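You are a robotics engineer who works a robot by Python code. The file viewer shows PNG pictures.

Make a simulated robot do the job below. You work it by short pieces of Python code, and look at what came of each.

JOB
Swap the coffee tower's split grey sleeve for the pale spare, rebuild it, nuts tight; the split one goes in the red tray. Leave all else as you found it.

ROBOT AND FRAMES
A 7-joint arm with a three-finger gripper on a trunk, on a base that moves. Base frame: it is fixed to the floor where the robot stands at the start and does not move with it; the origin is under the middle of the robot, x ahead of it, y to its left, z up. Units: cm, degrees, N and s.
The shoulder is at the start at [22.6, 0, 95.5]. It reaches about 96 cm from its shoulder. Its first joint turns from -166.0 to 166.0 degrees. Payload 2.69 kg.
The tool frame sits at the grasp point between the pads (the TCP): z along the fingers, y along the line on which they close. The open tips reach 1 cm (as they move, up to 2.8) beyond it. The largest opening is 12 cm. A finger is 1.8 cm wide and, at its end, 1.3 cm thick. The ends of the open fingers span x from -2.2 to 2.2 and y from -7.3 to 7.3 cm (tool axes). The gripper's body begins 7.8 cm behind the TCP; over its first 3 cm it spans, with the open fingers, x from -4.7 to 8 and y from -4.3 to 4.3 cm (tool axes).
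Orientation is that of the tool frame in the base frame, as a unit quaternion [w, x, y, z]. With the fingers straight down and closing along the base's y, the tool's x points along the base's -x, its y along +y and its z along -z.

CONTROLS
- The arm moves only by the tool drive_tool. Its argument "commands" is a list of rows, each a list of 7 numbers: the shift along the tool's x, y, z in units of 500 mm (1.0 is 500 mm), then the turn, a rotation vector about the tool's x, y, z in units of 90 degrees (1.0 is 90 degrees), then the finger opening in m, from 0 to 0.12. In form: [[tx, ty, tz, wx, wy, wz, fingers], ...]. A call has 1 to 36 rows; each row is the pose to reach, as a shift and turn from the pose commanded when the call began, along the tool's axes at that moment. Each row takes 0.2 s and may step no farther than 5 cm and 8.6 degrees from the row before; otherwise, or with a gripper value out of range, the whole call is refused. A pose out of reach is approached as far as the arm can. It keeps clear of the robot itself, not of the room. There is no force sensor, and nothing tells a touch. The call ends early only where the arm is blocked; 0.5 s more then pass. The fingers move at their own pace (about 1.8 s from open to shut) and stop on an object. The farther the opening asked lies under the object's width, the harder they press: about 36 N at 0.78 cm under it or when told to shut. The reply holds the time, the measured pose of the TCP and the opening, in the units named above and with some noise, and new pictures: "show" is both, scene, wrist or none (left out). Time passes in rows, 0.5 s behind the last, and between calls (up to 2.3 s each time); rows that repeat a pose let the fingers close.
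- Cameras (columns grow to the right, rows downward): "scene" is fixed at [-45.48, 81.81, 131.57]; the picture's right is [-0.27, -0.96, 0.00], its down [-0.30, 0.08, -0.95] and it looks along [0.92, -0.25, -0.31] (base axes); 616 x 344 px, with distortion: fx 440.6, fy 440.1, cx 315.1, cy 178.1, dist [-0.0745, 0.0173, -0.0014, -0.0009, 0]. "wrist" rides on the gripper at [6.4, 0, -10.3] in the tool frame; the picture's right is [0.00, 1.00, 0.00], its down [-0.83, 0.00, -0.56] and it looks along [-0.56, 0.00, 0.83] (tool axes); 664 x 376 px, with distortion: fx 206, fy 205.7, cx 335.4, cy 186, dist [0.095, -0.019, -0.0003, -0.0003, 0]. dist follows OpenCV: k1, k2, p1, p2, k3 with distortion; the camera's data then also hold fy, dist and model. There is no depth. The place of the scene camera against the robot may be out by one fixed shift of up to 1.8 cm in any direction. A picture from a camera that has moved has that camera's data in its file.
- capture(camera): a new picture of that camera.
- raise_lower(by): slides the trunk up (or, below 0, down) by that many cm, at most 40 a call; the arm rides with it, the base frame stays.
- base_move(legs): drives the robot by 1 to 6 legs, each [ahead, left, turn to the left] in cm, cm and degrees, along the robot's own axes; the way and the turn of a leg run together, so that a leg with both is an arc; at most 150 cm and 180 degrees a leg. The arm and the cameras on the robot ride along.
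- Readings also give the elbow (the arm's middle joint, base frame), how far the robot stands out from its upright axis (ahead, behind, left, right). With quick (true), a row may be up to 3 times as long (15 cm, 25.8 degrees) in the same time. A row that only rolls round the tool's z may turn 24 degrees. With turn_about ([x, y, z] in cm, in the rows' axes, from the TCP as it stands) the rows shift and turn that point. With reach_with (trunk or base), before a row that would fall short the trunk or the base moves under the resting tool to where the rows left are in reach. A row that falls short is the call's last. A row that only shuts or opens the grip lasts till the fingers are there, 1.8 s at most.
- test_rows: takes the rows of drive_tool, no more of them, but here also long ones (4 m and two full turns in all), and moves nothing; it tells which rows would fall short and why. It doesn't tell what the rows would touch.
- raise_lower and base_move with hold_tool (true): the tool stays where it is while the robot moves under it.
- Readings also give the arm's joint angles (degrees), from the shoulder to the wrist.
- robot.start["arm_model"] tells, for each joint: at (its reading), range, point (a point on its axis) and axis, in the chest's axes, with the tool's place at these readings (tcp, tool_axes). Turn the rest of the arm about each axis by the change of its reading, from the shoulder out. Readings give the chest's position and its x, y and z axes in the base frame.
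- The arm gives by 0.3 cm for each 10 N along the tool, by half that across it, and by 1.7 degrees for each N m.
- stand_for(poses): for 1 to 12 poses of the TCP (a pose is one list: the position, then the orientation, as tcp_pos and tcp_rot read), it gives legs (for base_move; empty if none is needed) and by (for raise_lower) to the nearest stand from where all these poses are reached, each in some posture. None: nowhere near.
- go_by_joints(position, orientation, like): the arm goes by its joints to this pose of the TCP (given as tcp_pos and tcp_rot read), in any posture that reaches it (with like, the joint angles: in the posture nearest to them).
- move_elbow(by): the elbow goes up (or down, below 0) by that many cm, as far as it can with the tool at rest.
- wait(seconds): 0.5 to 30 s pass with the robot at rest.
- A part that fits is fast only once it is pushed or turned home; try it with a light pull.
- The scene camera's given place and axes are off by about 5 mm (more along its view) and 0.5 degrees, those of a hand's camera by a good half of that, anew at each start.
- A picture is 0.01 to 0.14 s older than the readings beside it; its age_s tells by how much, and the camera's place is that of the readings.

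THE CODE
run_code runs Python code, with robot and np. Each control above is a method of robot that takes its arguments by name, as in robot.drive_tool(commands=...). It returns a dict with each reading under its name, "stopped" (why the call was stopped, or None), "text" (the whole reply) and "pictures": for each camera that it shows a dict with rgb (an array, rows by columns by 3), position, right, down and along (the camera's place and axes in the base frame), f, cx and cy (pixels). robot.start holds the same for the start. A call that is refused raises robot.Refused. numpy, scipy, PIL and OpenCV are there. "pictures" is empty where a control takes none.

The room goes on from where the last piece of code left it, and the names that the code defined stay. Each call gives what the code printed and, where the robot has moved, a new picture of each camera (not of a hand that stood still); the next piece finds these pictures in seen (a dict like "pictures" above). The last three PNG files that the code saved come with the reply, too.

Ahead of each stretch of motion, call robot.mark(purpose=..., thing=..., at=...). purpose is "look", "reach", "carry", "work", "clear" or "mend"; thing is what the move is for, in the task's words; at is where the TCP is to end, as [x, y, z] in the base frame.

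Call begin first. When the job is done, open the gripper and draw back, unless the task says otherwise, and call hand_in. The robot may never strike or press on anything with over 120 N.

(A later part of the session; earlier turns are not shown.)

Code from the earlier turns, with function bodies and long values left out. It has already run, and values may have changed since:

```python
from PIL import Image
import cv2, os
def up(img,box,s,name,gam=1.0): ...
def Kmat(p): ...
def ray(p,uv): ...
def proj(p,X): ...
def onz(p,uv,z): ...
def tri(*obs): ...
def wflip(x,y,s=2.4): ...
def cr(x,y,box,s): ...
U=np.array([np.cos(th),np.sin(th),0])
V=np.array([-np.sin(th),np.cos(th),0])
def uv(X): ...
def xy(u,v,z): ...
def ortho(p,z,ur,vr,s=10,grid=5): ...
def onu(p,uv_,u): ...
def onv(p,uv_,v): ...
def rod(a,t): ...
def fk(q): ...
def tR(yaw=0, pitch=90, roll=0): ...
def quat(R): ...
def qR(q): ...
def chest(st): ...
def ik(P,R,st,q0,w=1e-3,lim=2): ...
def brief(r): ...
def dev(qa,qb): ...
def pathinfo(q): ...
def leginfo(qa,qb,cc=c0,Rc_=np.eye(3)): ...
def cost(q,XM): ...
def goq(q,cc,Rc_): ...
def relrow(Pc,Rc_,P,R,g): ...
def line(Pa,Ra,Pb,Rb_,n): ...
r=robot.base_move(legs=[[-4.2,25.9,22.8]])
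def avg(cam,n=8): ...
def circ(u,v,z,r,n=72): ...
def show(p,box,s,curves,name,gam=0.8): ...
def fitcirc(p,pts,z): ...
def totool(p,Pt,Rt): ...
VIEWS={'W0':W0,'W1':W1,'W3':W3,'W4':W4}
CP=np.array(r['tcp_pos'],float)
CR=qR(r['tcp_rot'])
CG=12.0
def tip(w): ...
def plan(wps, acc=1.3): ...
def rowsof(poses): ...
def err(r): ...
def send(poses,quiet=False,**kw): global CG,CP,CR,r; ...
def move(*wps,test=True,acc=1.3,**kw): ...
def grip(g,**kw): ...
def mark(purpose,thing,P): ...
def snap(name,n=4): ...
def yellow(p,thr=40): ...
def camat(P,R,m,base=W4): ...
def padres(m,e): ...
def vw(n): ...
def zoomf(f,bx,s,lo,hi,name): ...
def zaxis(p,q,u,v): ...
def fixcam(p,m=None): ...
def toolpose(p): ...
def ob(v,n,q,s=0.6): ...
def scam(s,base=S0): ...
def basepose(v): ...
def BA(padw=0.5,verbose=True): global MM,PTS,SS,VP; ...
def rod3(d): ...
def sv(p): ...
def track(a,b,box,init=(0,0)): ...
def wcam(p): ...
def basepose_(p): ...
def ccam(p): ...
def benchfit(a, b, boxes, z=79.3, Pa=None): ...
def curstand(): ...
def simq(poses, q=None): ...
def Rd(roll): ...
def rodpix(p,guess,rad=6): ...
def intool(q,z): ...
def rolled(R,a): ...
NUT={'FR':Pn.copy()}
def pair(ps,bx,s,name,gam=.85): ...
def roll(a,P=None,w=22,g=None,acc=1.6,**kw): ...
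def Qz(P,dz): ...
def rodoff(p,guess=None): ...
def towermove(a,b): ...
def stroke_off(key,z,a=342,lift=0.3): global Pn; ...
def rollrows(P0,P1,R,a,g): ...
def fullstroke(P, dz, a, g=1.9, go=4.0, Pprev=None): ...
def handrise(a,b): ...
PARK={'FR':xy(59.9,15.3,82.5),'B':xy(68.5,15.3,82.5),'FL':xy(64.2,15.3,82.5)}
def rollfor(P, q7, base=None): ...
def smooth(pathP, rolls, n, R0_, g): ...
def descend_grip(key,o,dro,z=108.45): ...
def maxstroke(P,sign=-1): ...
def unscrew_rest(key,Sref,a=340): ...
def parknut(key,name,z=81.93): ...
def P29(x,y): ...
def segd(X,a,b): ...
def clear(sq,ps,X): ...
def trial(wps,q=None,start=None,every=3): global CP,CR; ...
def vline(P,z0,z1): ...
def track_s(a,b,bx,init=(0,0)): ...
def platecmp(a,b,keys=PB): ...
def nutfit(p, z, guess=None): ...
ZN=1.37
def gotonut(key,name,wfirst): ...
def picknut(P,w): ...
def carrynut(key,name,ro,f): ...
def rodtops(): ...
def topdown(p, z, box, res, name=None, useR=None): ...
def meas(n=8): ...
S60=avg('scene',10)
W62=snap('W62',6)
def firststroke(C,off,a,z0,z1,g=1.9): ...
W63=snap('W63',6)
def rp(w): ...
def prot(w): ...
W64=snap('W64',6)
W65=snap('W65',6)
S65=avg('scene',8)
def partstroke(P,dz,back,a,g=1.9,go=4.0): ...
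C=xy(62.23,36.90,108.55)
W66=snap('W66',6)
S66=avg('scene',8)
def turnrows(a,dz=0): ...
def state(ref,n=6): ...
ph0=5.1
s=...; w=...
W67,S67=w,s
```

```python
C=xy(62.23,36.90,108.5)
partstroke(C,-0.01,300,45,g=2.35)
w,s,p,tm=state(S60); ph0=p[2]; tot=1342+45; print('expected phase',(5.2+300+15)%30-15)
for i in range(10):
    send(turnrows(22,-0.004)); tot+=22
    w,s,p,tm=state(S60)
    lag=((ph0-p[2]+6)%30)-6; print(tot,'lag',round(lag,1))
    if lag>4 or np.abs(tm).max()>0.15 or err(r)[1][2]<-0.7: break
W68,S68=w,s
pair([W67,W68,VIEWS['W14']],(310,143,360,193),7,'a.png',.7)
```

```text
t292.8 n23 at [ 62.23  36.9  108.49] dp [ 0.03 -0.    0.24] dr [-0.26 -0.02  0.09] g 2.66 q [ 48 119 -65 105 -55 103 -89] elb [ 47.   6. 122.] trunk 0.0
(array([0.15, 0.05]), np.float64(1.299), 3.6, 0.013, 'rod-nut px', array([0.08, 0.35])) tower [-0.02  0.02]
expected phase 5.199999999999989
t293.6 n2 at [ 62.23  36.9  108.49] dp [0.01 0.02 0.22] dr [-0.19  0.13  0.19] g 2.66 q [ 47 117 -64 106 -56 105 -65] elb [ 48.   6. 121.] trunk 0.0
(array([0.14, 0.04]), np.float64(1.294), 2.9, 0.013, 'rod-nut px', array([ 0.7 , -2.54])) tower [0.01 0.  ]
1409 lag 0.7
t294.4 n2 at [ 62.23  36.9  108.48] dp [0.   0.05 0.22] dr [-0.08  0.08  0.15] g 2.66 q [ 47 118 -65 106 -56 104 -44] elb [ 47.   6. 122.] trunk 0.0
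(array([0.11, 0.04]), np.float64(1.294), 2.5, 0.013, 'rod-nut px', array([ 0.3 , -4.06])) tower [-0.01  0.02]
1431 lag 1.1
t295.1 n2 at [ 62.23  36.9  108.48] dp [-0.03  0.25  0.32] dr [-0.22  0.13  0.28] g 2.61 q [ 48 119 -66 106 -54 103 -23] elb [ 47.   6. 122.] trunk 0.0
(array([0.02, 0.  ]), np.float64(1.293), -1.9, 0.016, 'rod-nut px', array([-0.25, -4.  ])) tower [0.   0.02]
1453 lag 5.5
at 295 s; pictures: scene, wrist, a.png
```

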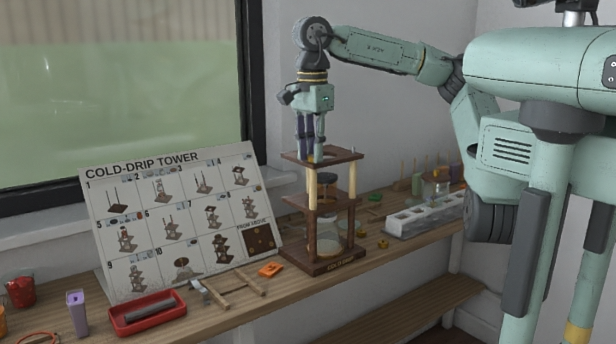

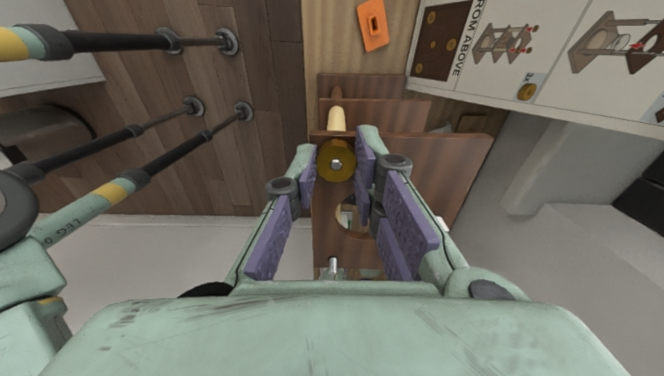

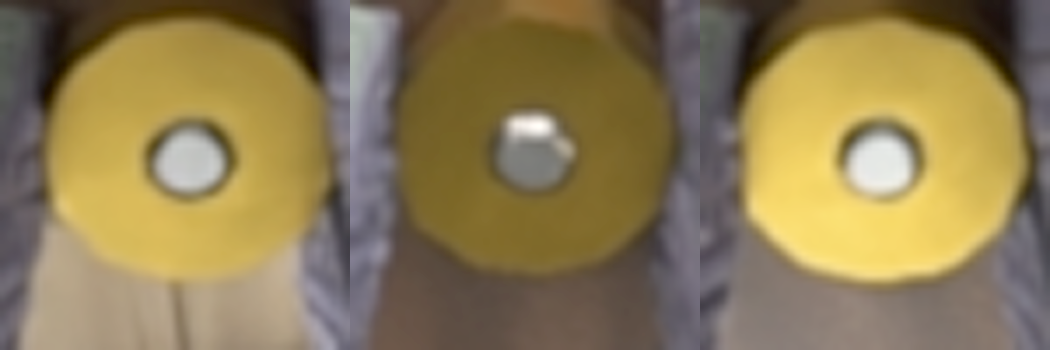

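```python
send([(CP,CR,1.9)]+[(p_,R_,1.9) for p_,R_,_ in turnrows(10)]); tot+=10
w,s,p,tm=state(S60); print(tot)
W69,S69=w,s
pair([W68,W69],(305,138,365,198),8,'a.png',.6)
```

```text
t296.3 n3 at [ 62.23  36.9  108.48] dp [0.   0.24 0.31] dr [-0.01  0.26  0.42] g 2.61 q [ 47 117 -65 105 -56 104 -12] elb [ 47.   6. 121.] trunk 0.0
(array([ 0.02, -0.  ]), np.float64(1.284), -3.4, 0.018, 'rod-nut px', array([-0.21, -3.85])) tower [-0.    0.02]
1463
at 296 s; pictures: scene, wrist, a.png
```

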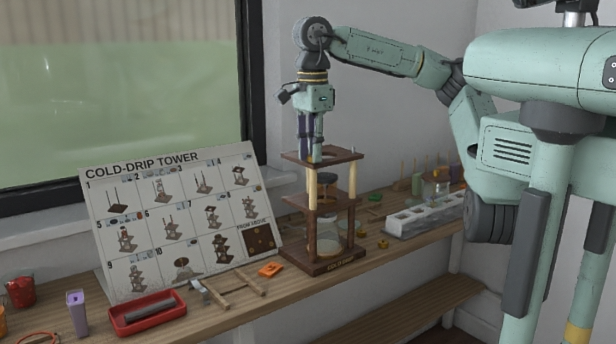

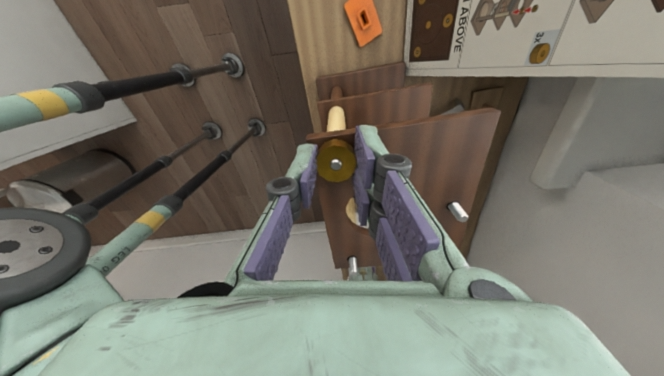

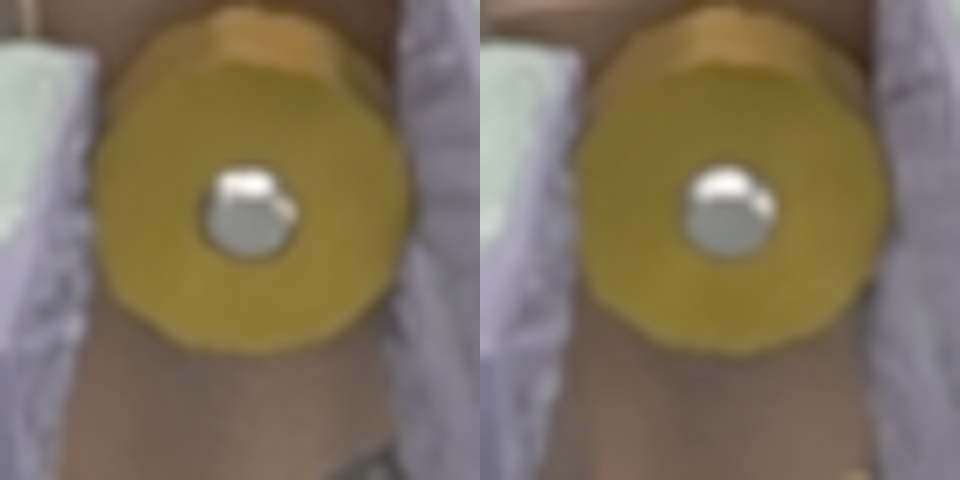

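```python
ph0=-3.0
for i in range(8):
    send(turnrows(12)); tot+=12
    w,s,p,tm=state(S60)
    lag=((ph0-p[2]+6)%30)-6; print(tot,'lag',round(lag,1),'q7',r['joint angles'][6])
    if lag>4 or np.abs(tm).max()>0.15 or abs(err(r)[1][2])>0.8: break
W70,S70=w,s
pair([W69,W70],(305,138,365,198),8,'a.png',.6)
```

```text
t297.2 n2 at [ 62.23  36.9  108.48] dp [0.02 0.25 0.31] dr [-0.04  0.11  0.47] g 2.61 q [ 47 116 -64 106 -56 105   0] elb [ 48.   6. 121.] trunk 0.0
(array([-0.  ,  0.01]), np.float64(1.283), -2.9, 0.015, 'rod-nut px', array([-0.45, -4.25])) tower [-0.  0.]
1475 lag -0.1 q7 0.4
t298.0 n2 at [ 62.23  36.9  108.48] dp [0.05 0.14 0.24] dr [ 0.25 -0.04  1.12] g 2.61 q [ 47 117 -64 105 -56 104  11] elb [ 47.   6. 121.] trunk 0.0
(array([-0., -0.]), np.float64(1.289), -4.8, 0.009, 'rod-nut px', array([-0.63, -4.02])) tower [ 0. -0.]
1487 lag 1.8 q7 11.2
at 298 s; pictures: scene, wrist, a.png
```

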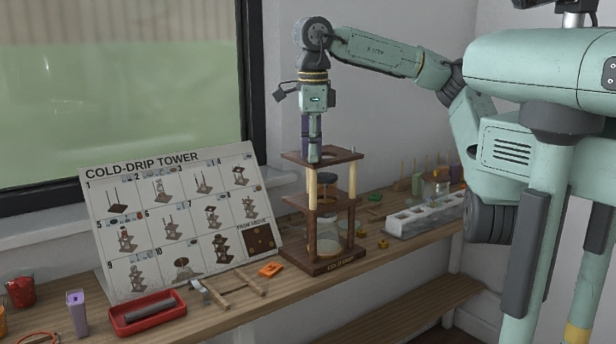

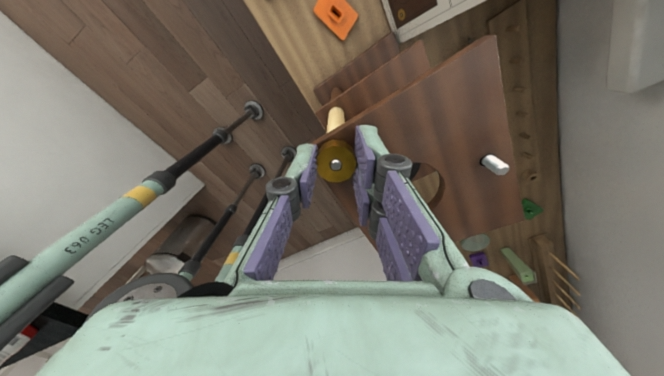

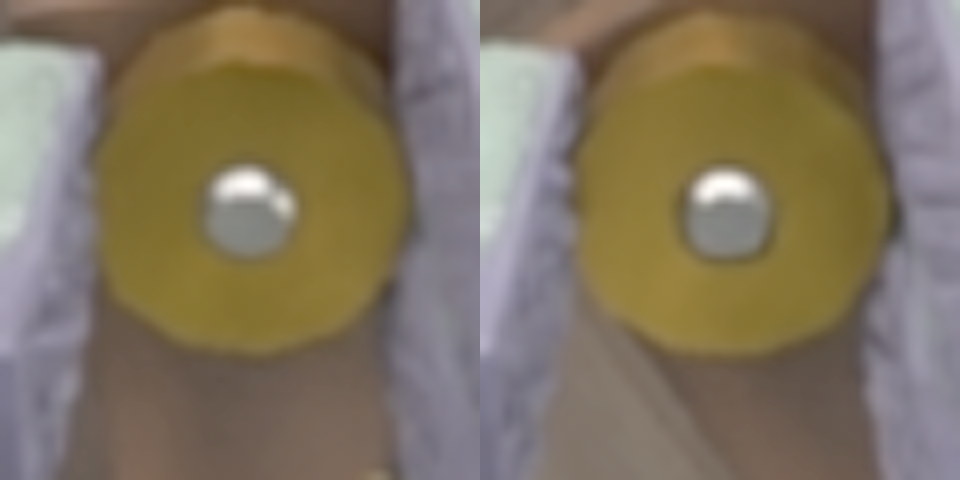

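```python
send(turnrows(4)); tot+=4
w,s,p,tm=state(S60,10); print(tot,'q7',r['joint angles'][6])
W71,S71=w,s
print(prot(snap('tmp',12)))
pair([W70,W71],(305,138,365,198),8,'a.png',.6)
```

```text
t298.7 n2 at [ 62.23  36.9  108.48] dp [-0.04  0.04  0.23] dr [ 0.14 -0.08  1.13] g 2.69 q [ 48 118 -65 106 -55 104  15] elb [ 47.   6. 122.] trunk 0.0
(array([0.06, 0.  ]), np.float64(1.279), -11.4, 0.005, 'rod-nut px', array([-1.12, -3.9 ])) tower [ 0.01 -0.01]
1491 q7 14.8
(array([0.06, 0.  ]), np.float64(1.279), -11.1, 0.006, 'rod-nut px', array([-1.13, -3.9 ]))
at 299 s; pictures: scene, wrist, a.png
```

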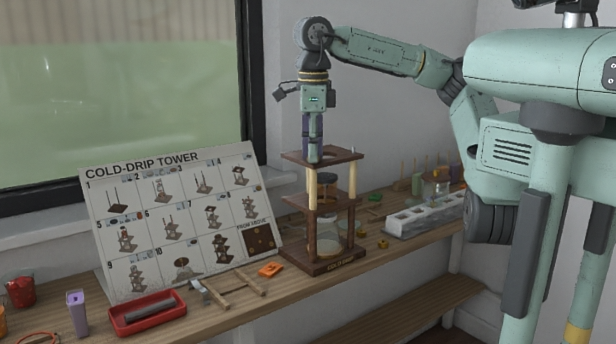

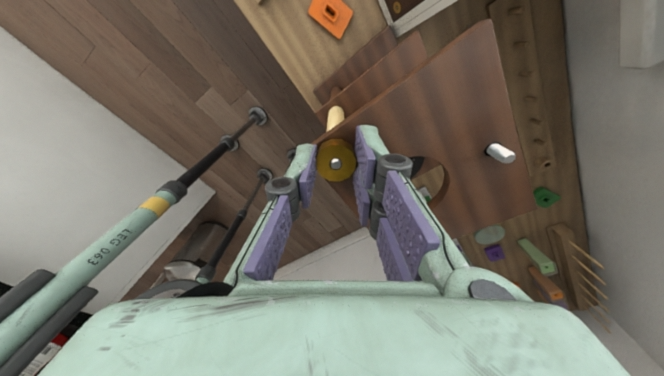

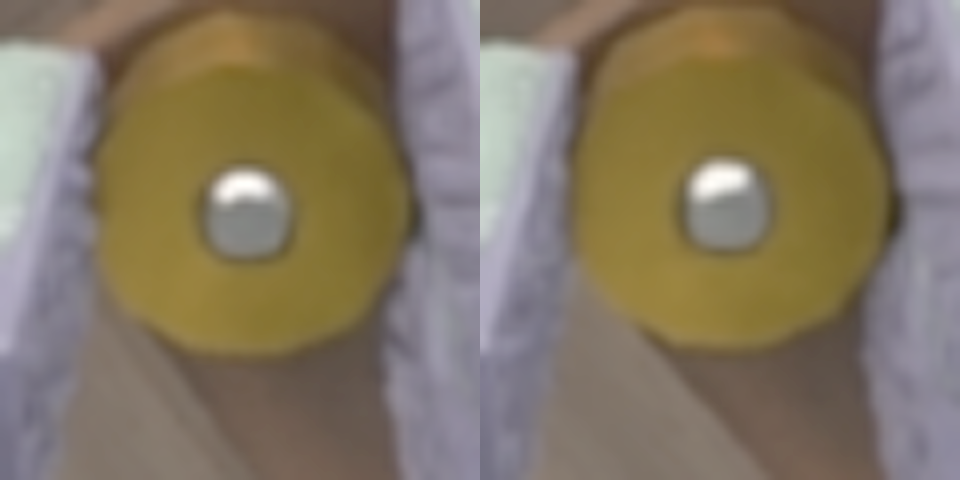

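```python
def rollof(R_): return float(np.degrees(np.arctan2(*(Rd(0).T@R_)[[1,0],0])))
print(rollof(CR), uv(PARK['B']), uv(PARK['FR']))
mark('clear','front-left nut',Qz(CP,3))
grip(4.3)
def gotonut2(key,name):
    P=PARK[key].copy(); P[2]=81.93; pk=P.copy(); pk[2]=111.5; top=CP.copy(); top[2]=111.6
    mark('reach',name+' on the bench',P)
    ro=rollof(CR)
    move(dict(P=top,v=2.0,b=0.8),dict(P=pk,R=Rd(min(ro,20)),b=5,v=3.8,w=8.3),dict(P=Qz(P,18),R=Rd(0),b=3,w=8.3),dict(P=Qz(P,2.0),v=4.2))
    w=snap('tmp',4); return P,w
P,w=gotonut2('B','back nut')
print(nutfit(w,ZN+2.0))
```

```text
126.99999999999994 [68.5  15.3  81.93] [59.9  15.3  81.95]
t300.2 n1 at [ 62.23  36.9  108.48] dp [ 0.07 -0.06 -0.14] dr [ 0.17 -0.19  0.07] g 4.29 q [ 48 118 -65 106 -55 103  16] elb [ 47.   6. 122.] trunk 0.0
t305.2 n24 at [68.5  15.3  83.93] dp [ 0.22 -0.06  0.  ] dr [-0.02 -0.11 -0.2 ] g 4.29 q [  70   95  -87  111  -85   91 -138] elb [ 40.  -6. 107.] trunk 0.0
(array([0.28, 0.01]), np.float64(1.329), 2.2, 0.006)
at 305 s; pictures: scene, wrist
```

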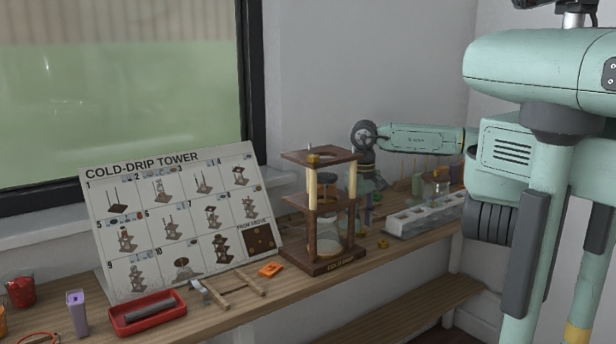

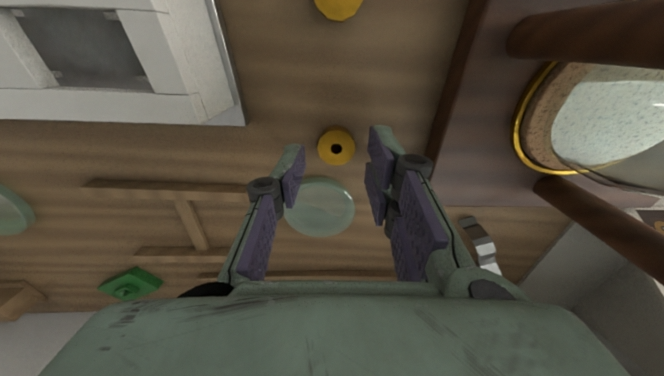

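```python
P=xy(68.28,15.3,81.93)
move(dict(P=P,v=0.9),test=False); grip(1.9)
w=snap('held',6); f=nutfit(w,ZN); print('held',f)
print(uv(NUT['B']), rollfor(NUT['B'],-165)[0])
for ro in (-45,-40): 
    R=Rd(ro)
```

```text
t306.2 n3 at [68.28 15.3  81.93] dp [0.1  0.07 0.08] dr [-0.02 -0.11 -0.2 ] g 4.29 q [  70   93  -89  112  -87   90 -138] elb [ 39.  -6. 106.] trunk 0.0
t307.4 n1 at [68.28 15.3  81.93] dp [0.06 0.07 0.05] dr [-0.02 -0.11 -0.2 ] g 2.62 q [  70   93  -89  112  -87   90 -138] elb [ 39.  -6. 106.] trunk 0.0
held (array([-0.05, -0.01]), np.float64(1.325), 6.8, 0.019)
[ 71.13  30.85 108.45] -36.69160045032245
at 307 s; pictures: scene, wrist
```

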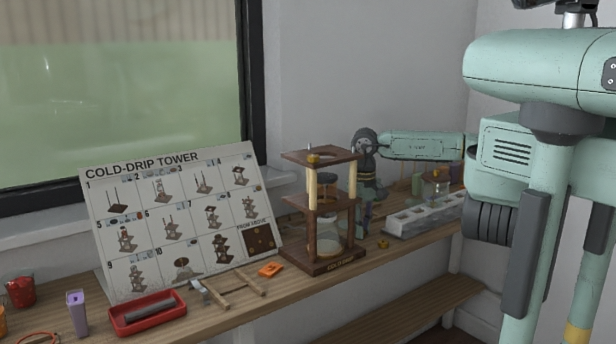

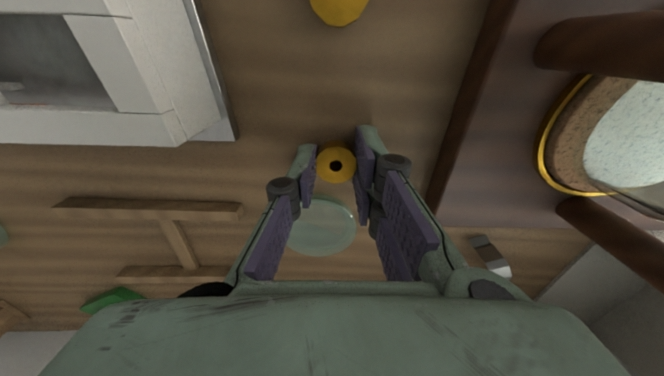

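```python
def carrynut2(key,name,ro,f,corr=(0,0)):
    R=Rd(ro); Ph=NUT[key]+corr[0]*U+corr[1]*V-R@np.array([f[0][0]+0.03,f[0][1]-0.03,0]); Ph[2]=110.2
    seat=Ph.copy(); seat[2]=108.75; mark('carry',name+', onto its rod',seat)
    pk=CP.copy(); pk[2]=112.3; a=Ph.copy(); a[2]=112.3
    move(dict(P=Qz(CP,3),v=2.5),dict(P=pk,R=Rd(-15),b=5),dict(P=a,R=rolled(R,3),b=1.5,v=3.5),dict(P=Ph,R=R,v=0.8))
    return Ph
Ph=carrynut2('B','back nut',-43,f)
W72=snap('W72',8); S72=avg('scene',10); print(nutfit(W72,ZN))
def tdshow(ps,z,name,box=(58,75,22,39),res=.03):
    im=np.hstack([np.clip(topdown(p,z,box,res),0,255) for p in ps]); n_=im.shape[1]//len(ps); im=(255*(im/255)**.75).astype(np.uint8).copy()
    for j in range(len(ps)):
        for k in ('B','FL','FR'):
            a=uv(NUT[k]); cv2.drawMarker(im,(int(round(j*n_+(box[3]-a[1])/res)),int(round((box[1]-a[0])/res))),(255,0,0),cv2.MARKER_CROSS,14,1)
        cv2.circle(im,(int(round(j*n_+(box[3]-30.85)/res)),int(round((box[1]-65.2)/res))),int(2.93/res),(0,255,0),1)
    Image.fromarray(im).save(name)
tdshow([VIEWS['W27'],W72],105.5,'a.png'); tdshow([VIEWS['W27'],W72],107.03,'b.png')
pc=proj(sv(S72),CP)[0]
up(S72['rgb'],(int(pc[0])-35,int(pc[1])-25,int(pc[0])+35,int(pc[1])+30),14,'c.png',.8)
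```

```text
t311.1 n16 at [ 71.09  30.87 110.2 ] dp [0.12 0.08 0.07] dr [ 0.15 -0.21  0.12] g 2.62 q [  45  114  -67   89  -65  111 -169] elb [ 49.   6. 119.] trunk 0.0
(array([-0.06, -0.01]), np.float64(1.33), 7.2, 0.021)
at 311 s; pictures: scene, wrist, a.png, b.png, c.png
```

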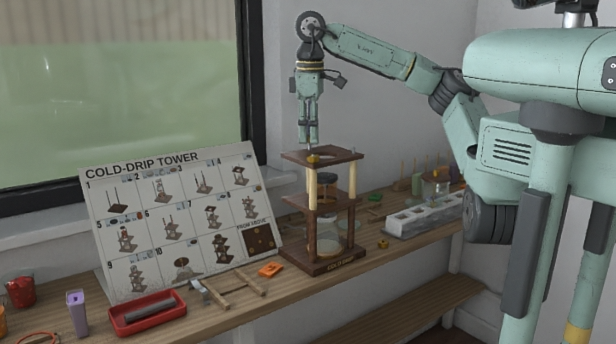

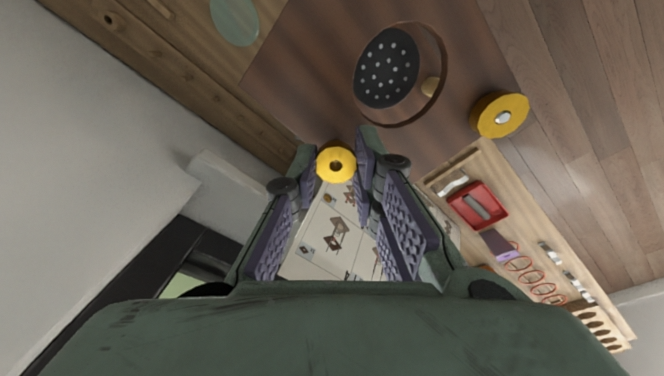

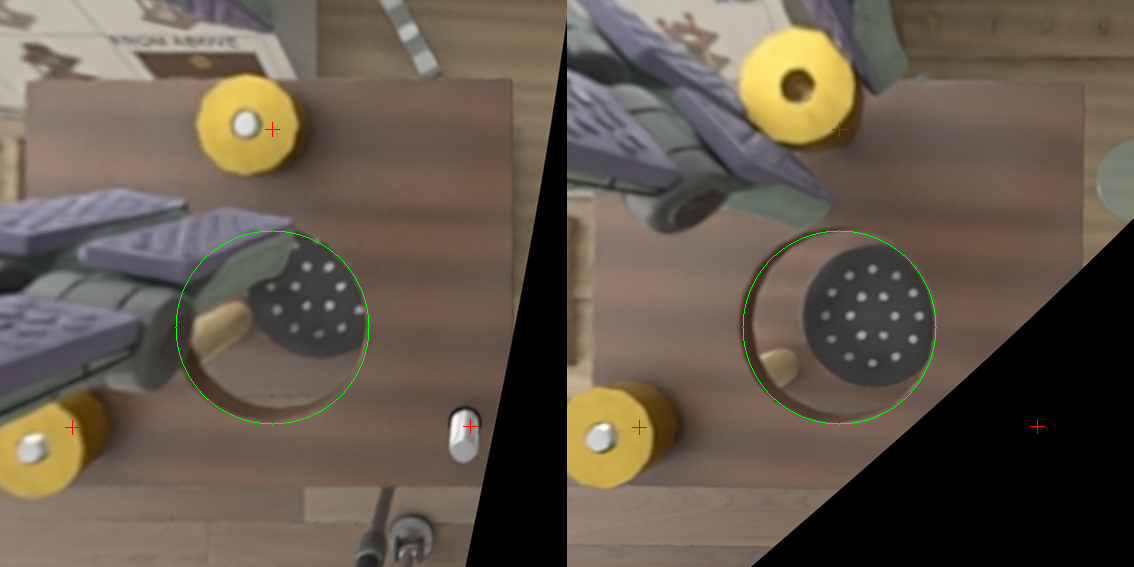

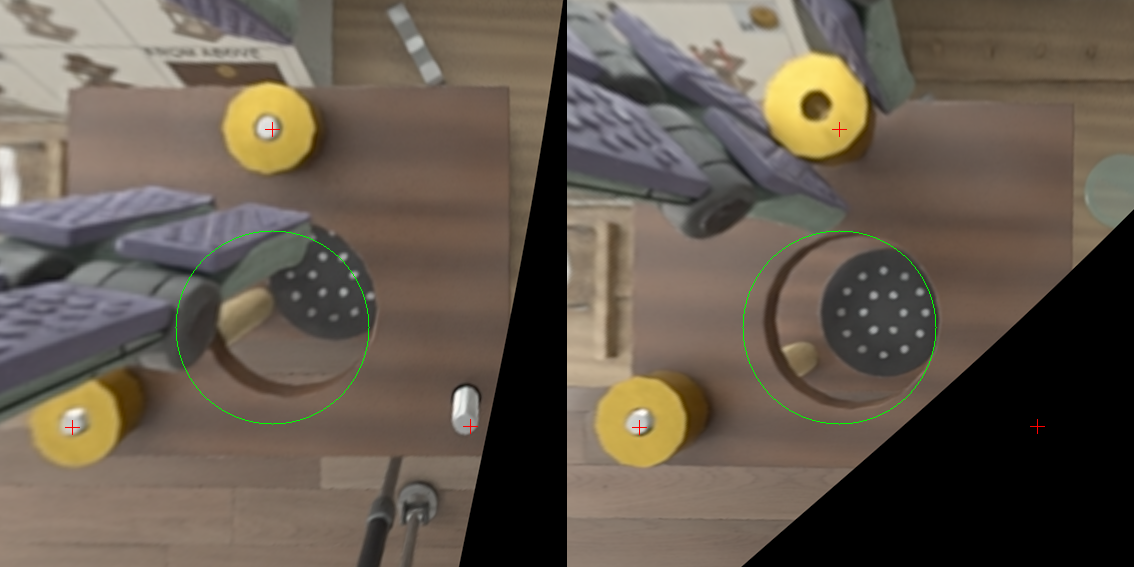

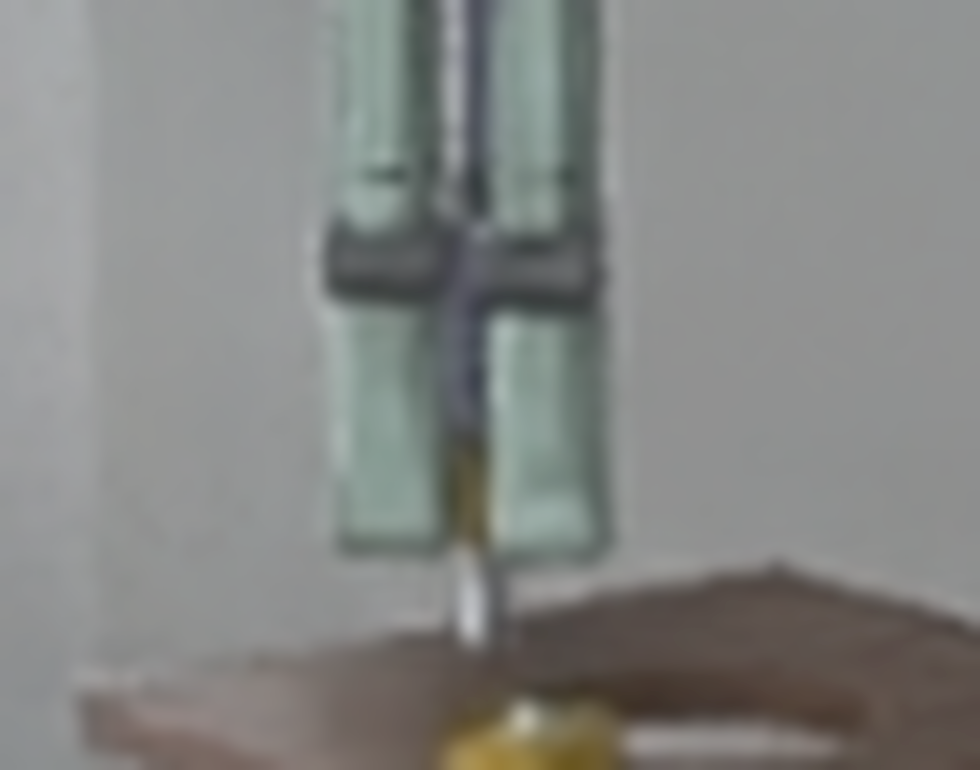

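```python
move(dict(P=xy(71.07,30.87,109.5),v=0.3),test=False)
W73=snap('W73',6); S73=avg('scene',8); hr=handrise(S72,S73); print(hr,nutfit(W73,ZN),towermove(S60,S73))
if hr<-0.55:
    move(dict(P=xy(71.08,30.87,108.72),v=0.3),test=False)
W74=snap('W74',6); S74=avg('scene',8); print(handrise(S73,S74),prot(W74),towermove(S60,S74))
pair([W73,W74,W62],(310,143,360,193),7,'a.png',.7)
```

```text
t312.1 n3 at [ 71.07  30.87 109.5 ] dp [ 0.15  0.11 -0.05] dr [ 0.15 -0.21  0.12] g 2.62 q [  45  113  -68   90  -65  110 -169] elb [ 49.   6. 119.] trunk 0.0
-0.821 (array([-0.06, -0.01]), np.float64(1.33), 6.9, 0.02) [-0.02  0.01]
t312.9 n3 at [ 71.08  30.87 108.72] dp [0.16 0.07 0.15] dr [ 0.04 -0.23 -0.04] g 2.62 q [  45  113  -68   90  -66  110 -169] elb [ 49.   6. 119.] trunk 0.0
-0.555 (array([-0.06, -0.02]), np.float64(1.329), 6.8, 0.016, 'rod-nut px', array([ 0.19, -2.54])) [-0.03  0.02]
at 313 s; pictures: scene, wrist, a.png
```

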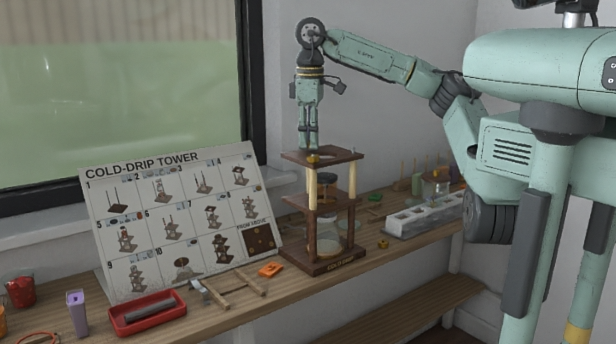

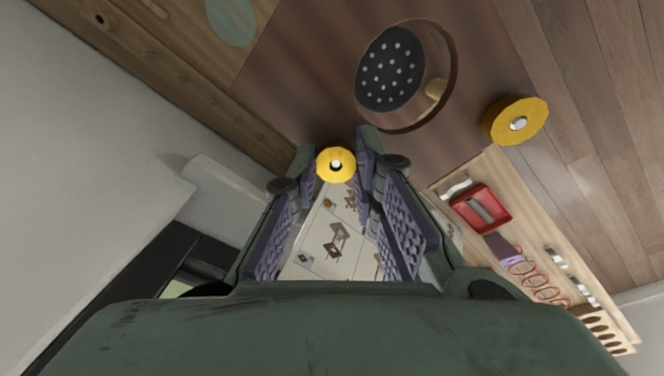

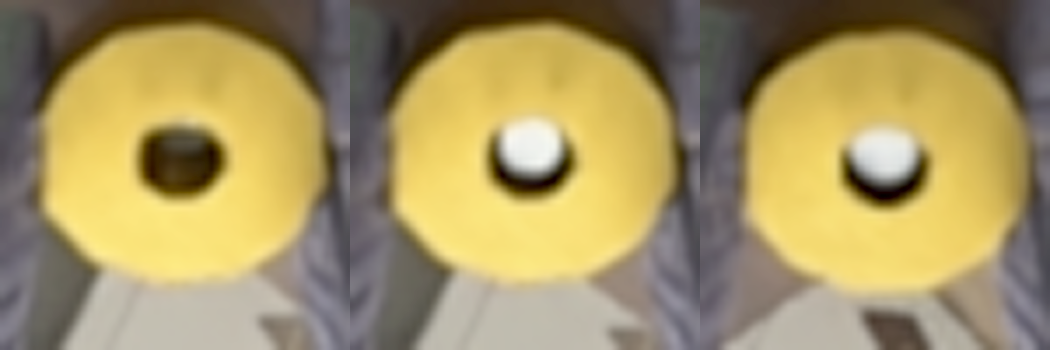

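```python
C=xy(71.12,30.88,108.7)
a=min(maxstroke(CP,+1),334); print(a)
mark('work','screw the back nut down',Qz(C,-0.2))
firststroke(C,(-0.03,0),a,108.72,108.63); tot=a
w,s,p,tm=state(S60); W75=w
pair([W74,W75,W63],(310,143,360,193),7,'a.png',.7)
```

```text
334
t316.5 n16 at [ 71.11  30.85 108.63] dp [0.09 0.1  0.16] dr [-0.11 -0.04  0.14] g 2.62 q [ 48 120 -75  90 -59 103 161] elb [ 47.   6. 123.] trunk 0.0
(array([-0.07, -0.01]), np.float64(1.326), 6.3, 0.02, 'rod-nut px', array([-0.1 , -1.75])) tower [-0.01  0.02]
at 317 s; pictures: scene, wrist, a.png
```

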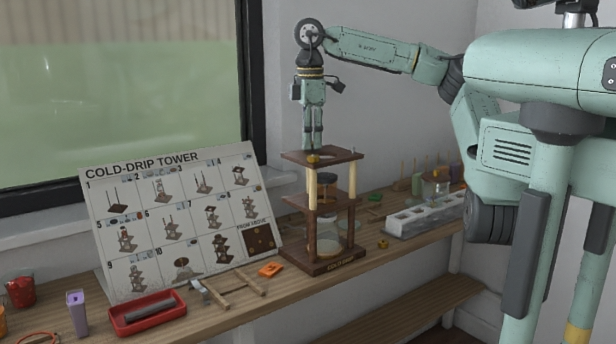

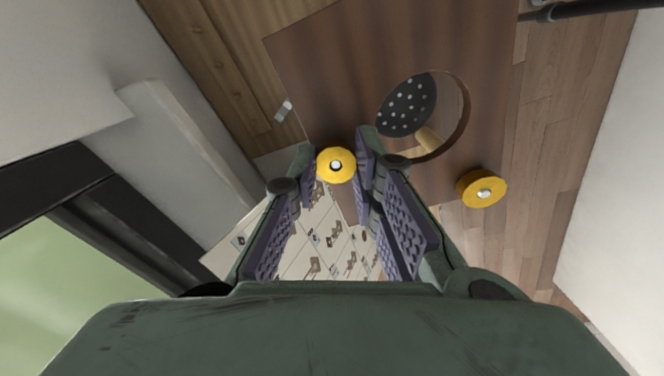

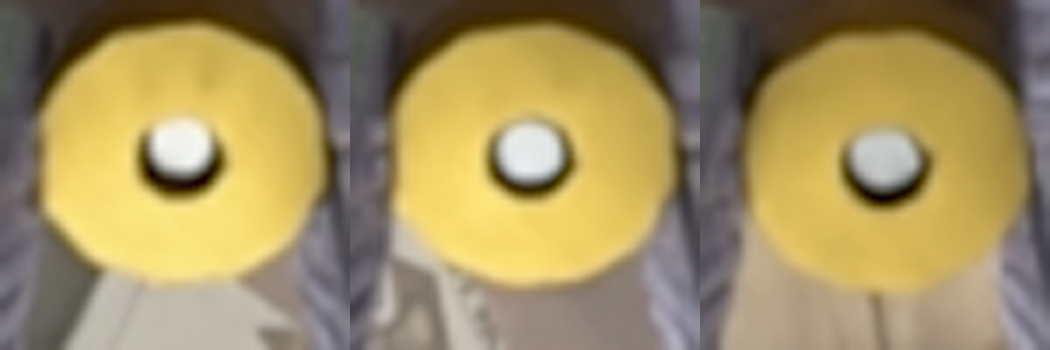

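```python
for z in (108.70,108.62):
    C=xy(71.12,30.88,z)
    fullstroke(C,-0.09,338,Pprev=CP.copy()); tot+=338
    w,s,p,tm=state(S60); print(tot)
    if np.abs(tm).max()>0.2: break
W76=w
pair([W75,W76,W65],(310,143,360,193),7,'a.png',.7)
```

```text
t325.1 n35 at [ 71.12  30.88 108.61] dp [ 0.26  0.14 -0.07] dr [-0.17 -0.2  -0.34] g 2.63 q [ 49 122 -76  91 -58 101 161] elb [ 46.   6. 123.] trunk 0.0
(array([-0.17,  0.06]), np.float64(1.346), -14.3, 0.008, 'rod-nut px', array([ 0.07, -0.93])) tower [-0.02  0.02]
672
t333.6 n35 at [ 71.12  30.88 108.53] dp [ 0.05  0.11 -0.05] dr [-0.2   0.17 -0.34] g 2.61 q [ 48 120 -75  91 -59 102 162] elb [ 47.   6. 123.] trunk 0.0
(array([-0.15,  0.02]), np.float64(1.332), -3.0, 0.016, 'rod-nut px', array([-0.15, -0.38])) tower [-0.03  0.03]
1010
at 334 s; pictures: scene, wrist, a.png
```

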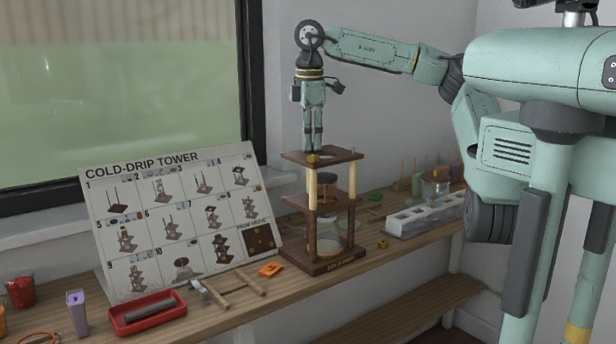

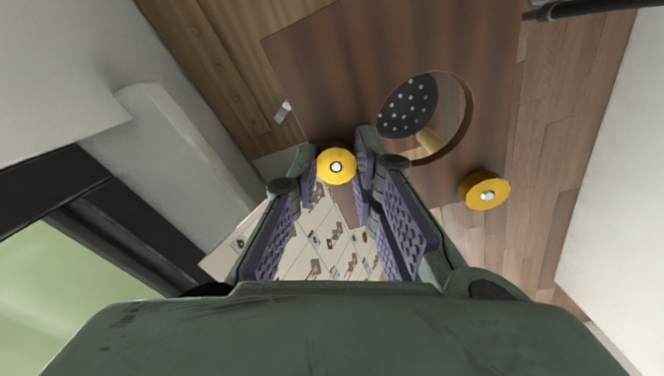

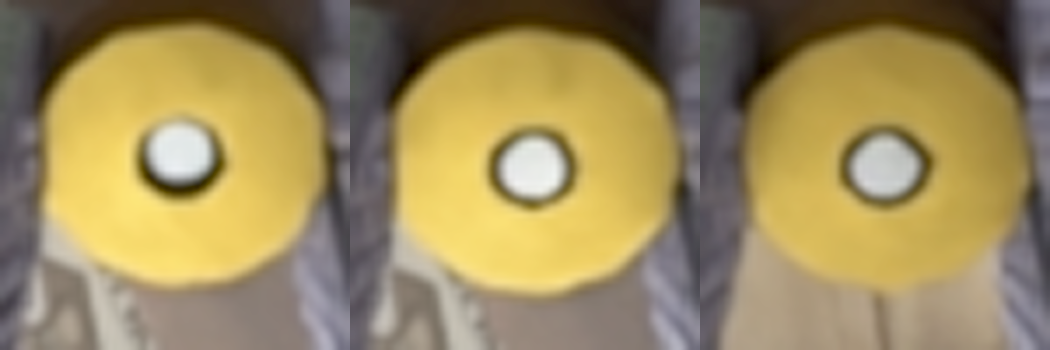

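```python
C=xy(71.15,30.91,108.58)
fullstroke(C,-0.09,338,Pprev=CP.copy()); tot+=338
w,s,p,tm=state(S60); print(tot)
if np.abs(tm).max()<0.2 and err(r)[1][2]<0.6:
    back=325+((-p[2]-325+15)%30-15); print('back',back)
    C=xy(71.15,30.91,108.5)
    partstroke(C,-0.03,back,105); tot+=105
    w,s,p,tm=state(S60); print(tot)
W77=w
pair([W76,W77],(310,143,360,193),7,'a.png',.7)
```

```text
t342.3 n35 at [ 71.15  30.91 108.49] dp [ 0.05  0.   -0.16] dr [-0.06 -0.15 -0.34] g 2.65 q [ 49 122 -77  91 -57 101 161] elb [ 46.   6. 123.] trunk 0.0
(array([-0.04,  0.07]), np.float64(1.326), 3.7, 0.009, 'rod-nut px', array([0.05, 0.55])) tower [-0.02  0.03]
1348
back 326.3
t349.0 n25 at [ 71.15  30.91 108.47] dp [0.06 0.08 0.11] dr [-0.08  0.08  0.23] g 2.65 q [ 48 119 -74  91 -60 104 -59] elb [ 47.   6. 122.] trunk 0.0
(array([0.04, 0.03]), np.float64(1.322), 1.9, 0.018, 'rod-nut px', array([ 0.38, -4.15])) tower [-0.02  0.03]
1453
at 349 s; pictures: scene, wrist, a.png
```

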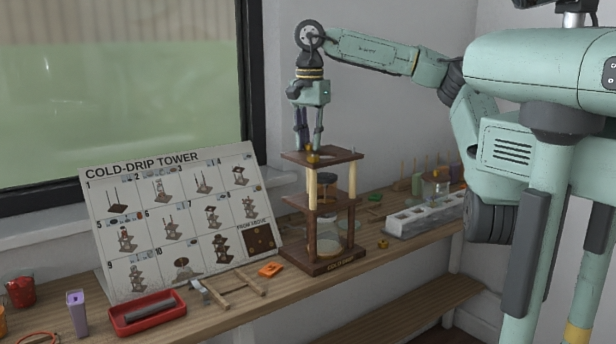

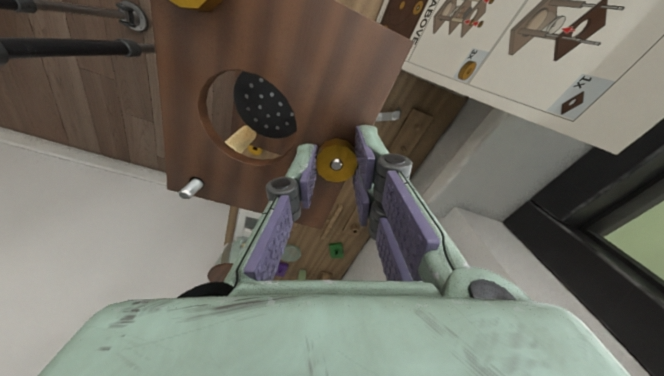

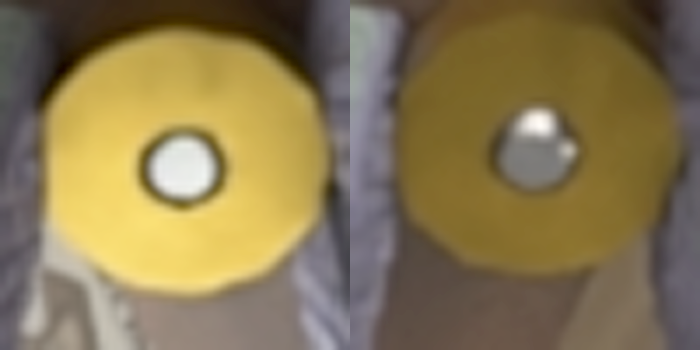

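```python
def tighten(ph0,first=26,step=10,nmax=8):
    global tot
    for i in range(nmax):
        a=first if i==0 else step
        send(turnrows(a)); tot+=a
        w,s,p,tm=state(S60,10)
        lag=((ph0-p[2]+6)%30)-6; dz=err(r)[1][2]; print(tot,'lag',round(lag,1),'twist',dz)
        if lag>7 or np.abs(tm).max()>0.2: break
    return w,s
W78,S78=tighten(1.9,nmax=4)
pair([W77,W78],(305,138,365,198),8,'a.png',.6)
```

```text
t349.9 n3 at [ 71.15  30.91 108.47] dp [ 0.07  0.13 -0.08] dr [0.1  0.06 0.4 ] g 2.65 q [ 47 117 -72  91 -62 106 -32] elb [ 48.   6. 120.] trunk 0.0
(array([-0.08,  0.07]), np.float64(1.32), 6.9, 0.008, 'rod-nut px', array([-0.45, -4.05])) tower [-0.03  0.03]
1479 lag -5.0 twist 0.39848821113071003
t350.7 n2 at [ 71.15  30.91 108.47] dp [ 0.16  0.18 -0.1 ] dr [ 0.26 -0.    0.44] g 2.6 q [ 48 118 -73  91 -61 104 -23] elb [ 47.   6. 121.] trunk 0.0
(array([-0.18,  0.05]), np.float64(1.318), 1.3, 0.012, 'rod-nut px', array([-0.73, -4.31])) tower [-0.03  0.03]
1489 lag 0.6 twist 0.4419007148633647
t351.5 n2 at [ 71.15  30.91 108.47] dp [ 0.14  0.13 -0.09] dr [ 0.15 -0.07  0.79] g 2.6 q [ 47 118 -73  91 -61 104 -13] elb [ 48.   6. 121.] trunk 0.0
(array([-0.21,  0.01]), np.float64(1.317), -4.2, 0.013, 'rod-nut px', array([-0.79, -4.37])) tower [-0.02  0.  ]
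1499 lag 6.1 twist 0.7931785203804185
t352.4 n2 at [ 71.15  30.91 108.47] dp [ 0.16  0.11 -0.09] dr [ 0.14 -0.08  0.88] g 2.6 q [ 47 118 -73  91 -61 104  -3] elb [ 48.   6. 121.] trunk 0.0
(array([-0.22,  0.01]), np.float64(1.307), -6.4, 0.014, 'rod-nut px', array([-1.3 , -4.37])) tower [-0.    0.03]
1509 lag 8.3 twist 0.8819874966442505
at 352 s; pictures: scene, wrist, a.png
```

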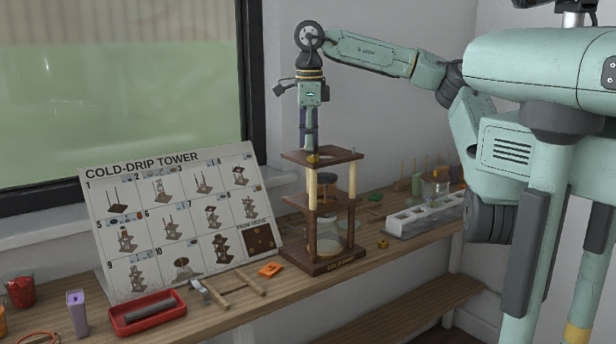

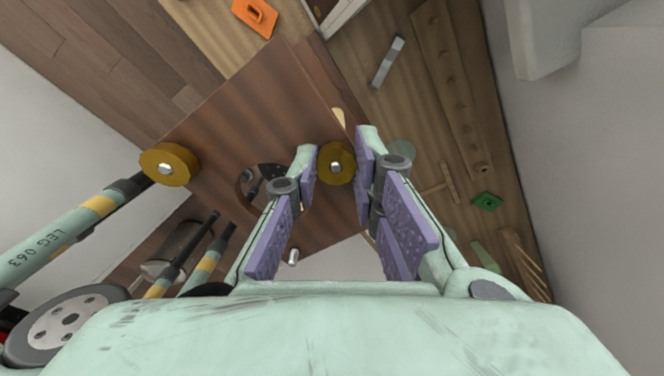

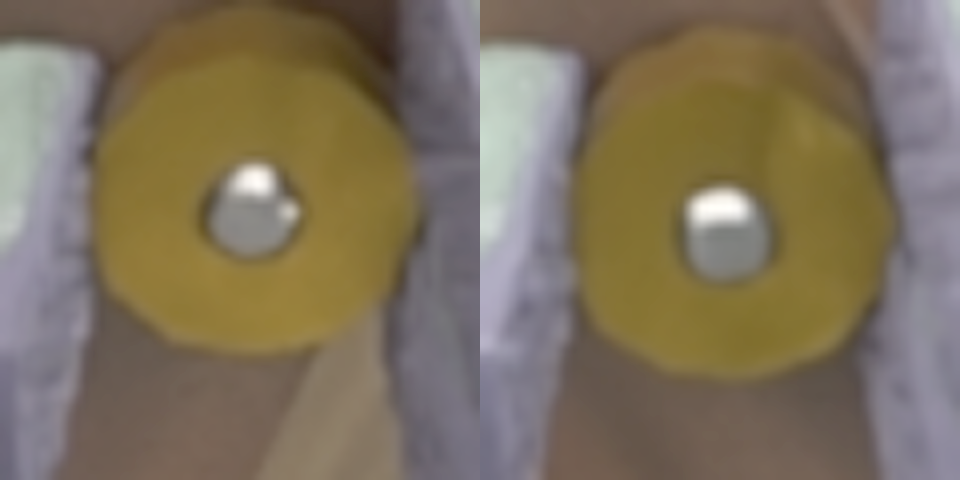

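```python
send(turnrows(7)); tot+=7
w,s,p,tm=state(S60,14); print(tot,err(r)[1][2])
W79=w
pair([W78,W79],(305,138,365,198),8,'a.png',.6)
```

```text
t353.1 n2 at [ 71.15  30.91 108.47] dp [ 0.17  0.11 -0.09] dr [ 0.07 -0.34  1.26] g 2.6 q [ 48 119 -74  91 -60 103   3] elb [ 47.   6. 122.] trunk 0.0
(array([-0.22,  0.02]), np.float64(1.311), -4.7, 0.011, 'rod-nut px', array([-1.23, -4.28])) tower [-0.    0.02]
1516 1.255200397280792
at 353 s; pictures: scene, wrist, a.png
```

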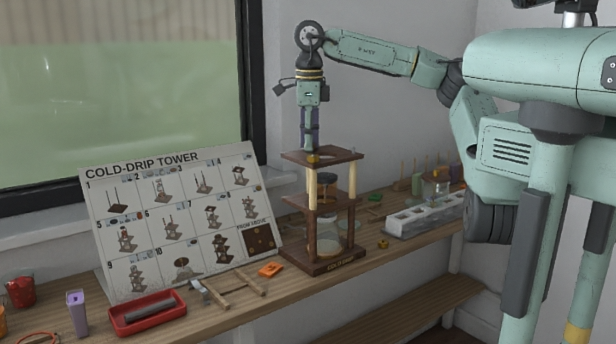

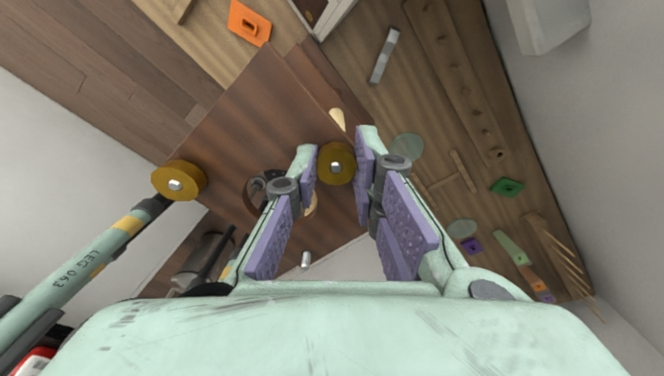

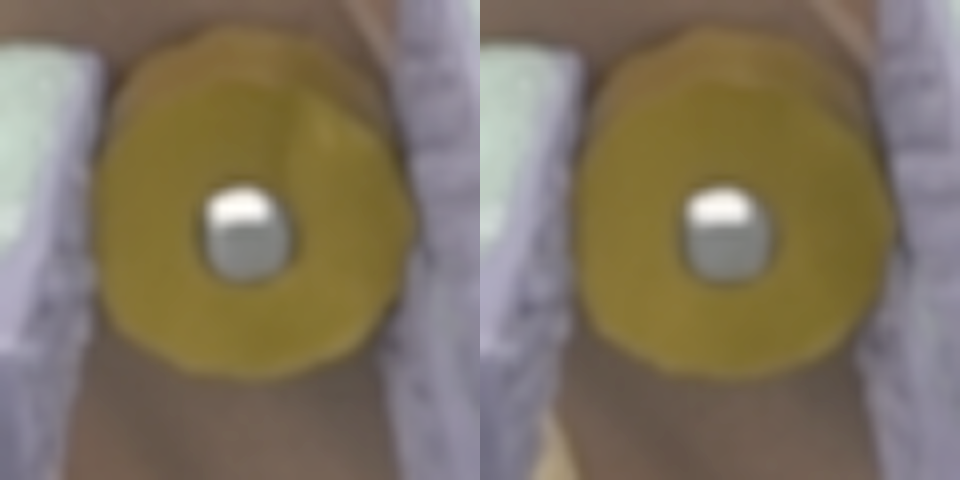

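```python
print(rollof(CR))
mark('clear','back nut',Qz(CP,3))
grip(4.3)
P,w=gotonut2('FR','front-right nut')
print(nutfit(w,ZN+2.0))
```

```text
132.7
t353.8 n1 at [ 71.15  30.91 108.47] dp [-0.07  0.04 -0.12] dr [-0.22 -0.05  0.36] g 4.36 q [ 48 119 -74  91 -60 104   4] elb [ 47.   6. 122.] trunk 0.0
t359.1 n24 at [59.9  15.3  83.93] dp [-0.18  0.14 -0.12] dr [ 0.02  0.11 -0.2 ] g 4.36 q [  82   96  -86  128  -83   89 -133] elb [ 33.  -8. 107.] trunk 0.0
(array([-0.19, -0.02]), np.float64(1.329), -8.1, 0.009)
at 359 s; pictures: scene, wrist
```

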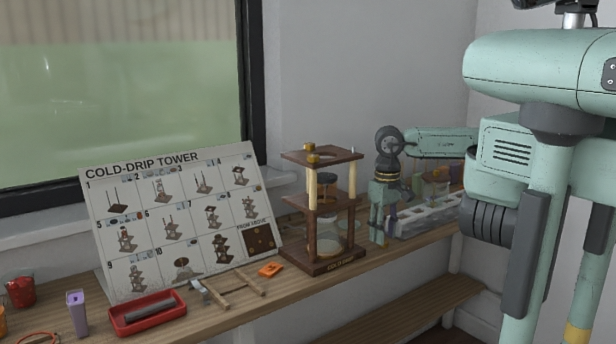

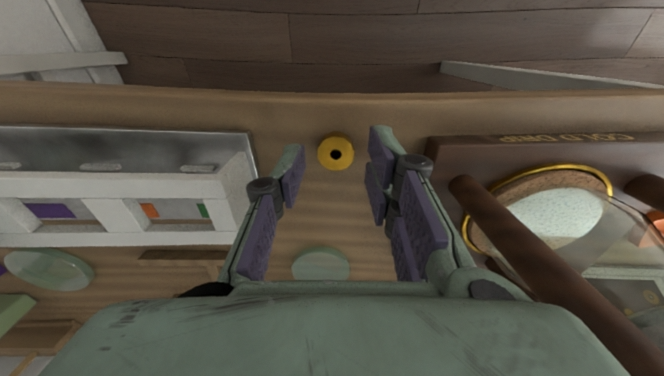

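```python
P=xy(59.92,15.3,81.96)
move(dict(P=P,v=0.9),test=False); grip(1.9)
w=snap('held',6); f=nutfit(w,ZN); print('held',f)
assert abs(f[0][0])<0.3 and 2.5<r['grip_width']<2.8
Ph=carrynut2('FR','front-right nut',-38,f)
W80=snap('W80',8); S80=avg('scene',10); print(nutfit(W80,ZN),towermove(S60,S80))
bx=(57,74,21,38)
tdshow([W72,W80],105.5,'a.png',bx); tdshow([VIEWS['W21'],W80],105.5,'b.png',bx)
pc=proj(sv(S80),CP)[0]
up(S80['rgb'],(int(pc[0])-35,int(pc[1])-25,int(pc[0])+35,int(pc[1])+30),14,'c.png',.8)
```

```text
t360.1 n3 at [59.92 15.3  81.96] dp [-0.    0.13  0.01] dr [ 0.02  0.11 -0.2 ] g 4.36 q [  81   95  -89  128  -85   88 -133] elb [ 33.  -9. 107.] trunk 0.0
t361.3 n1 at [59.92 15.3  81.96] dp [-0.01  0.12  0.01] dr [ 0.02  0.11 -0.2 ] g 2.69 q [  81   95  -89  128  -85   88 -133] elb [ 33.  -9. 107.] trunk 0.0
held (array([-0.03,  0.05]), np.float64(1.323), -4.7, 0.007)
t364.5 n14 at [ 62.23  24.89 110.2 ] dp [ 0.02  0.11 -0.12] dr [-0.11 -0.02 -0.03] g 2.69 q [  63  114  -59  106  -57  110 -162] elb [ 41.  -1. 119.] trunk 0.0
(array([-0.05,  0.04]), np.float64(1.328), -6.7, 0.011) [-0.01  0.01]
at 365 s; pictures: scene, wrist, a.png, b.png, c.png
```

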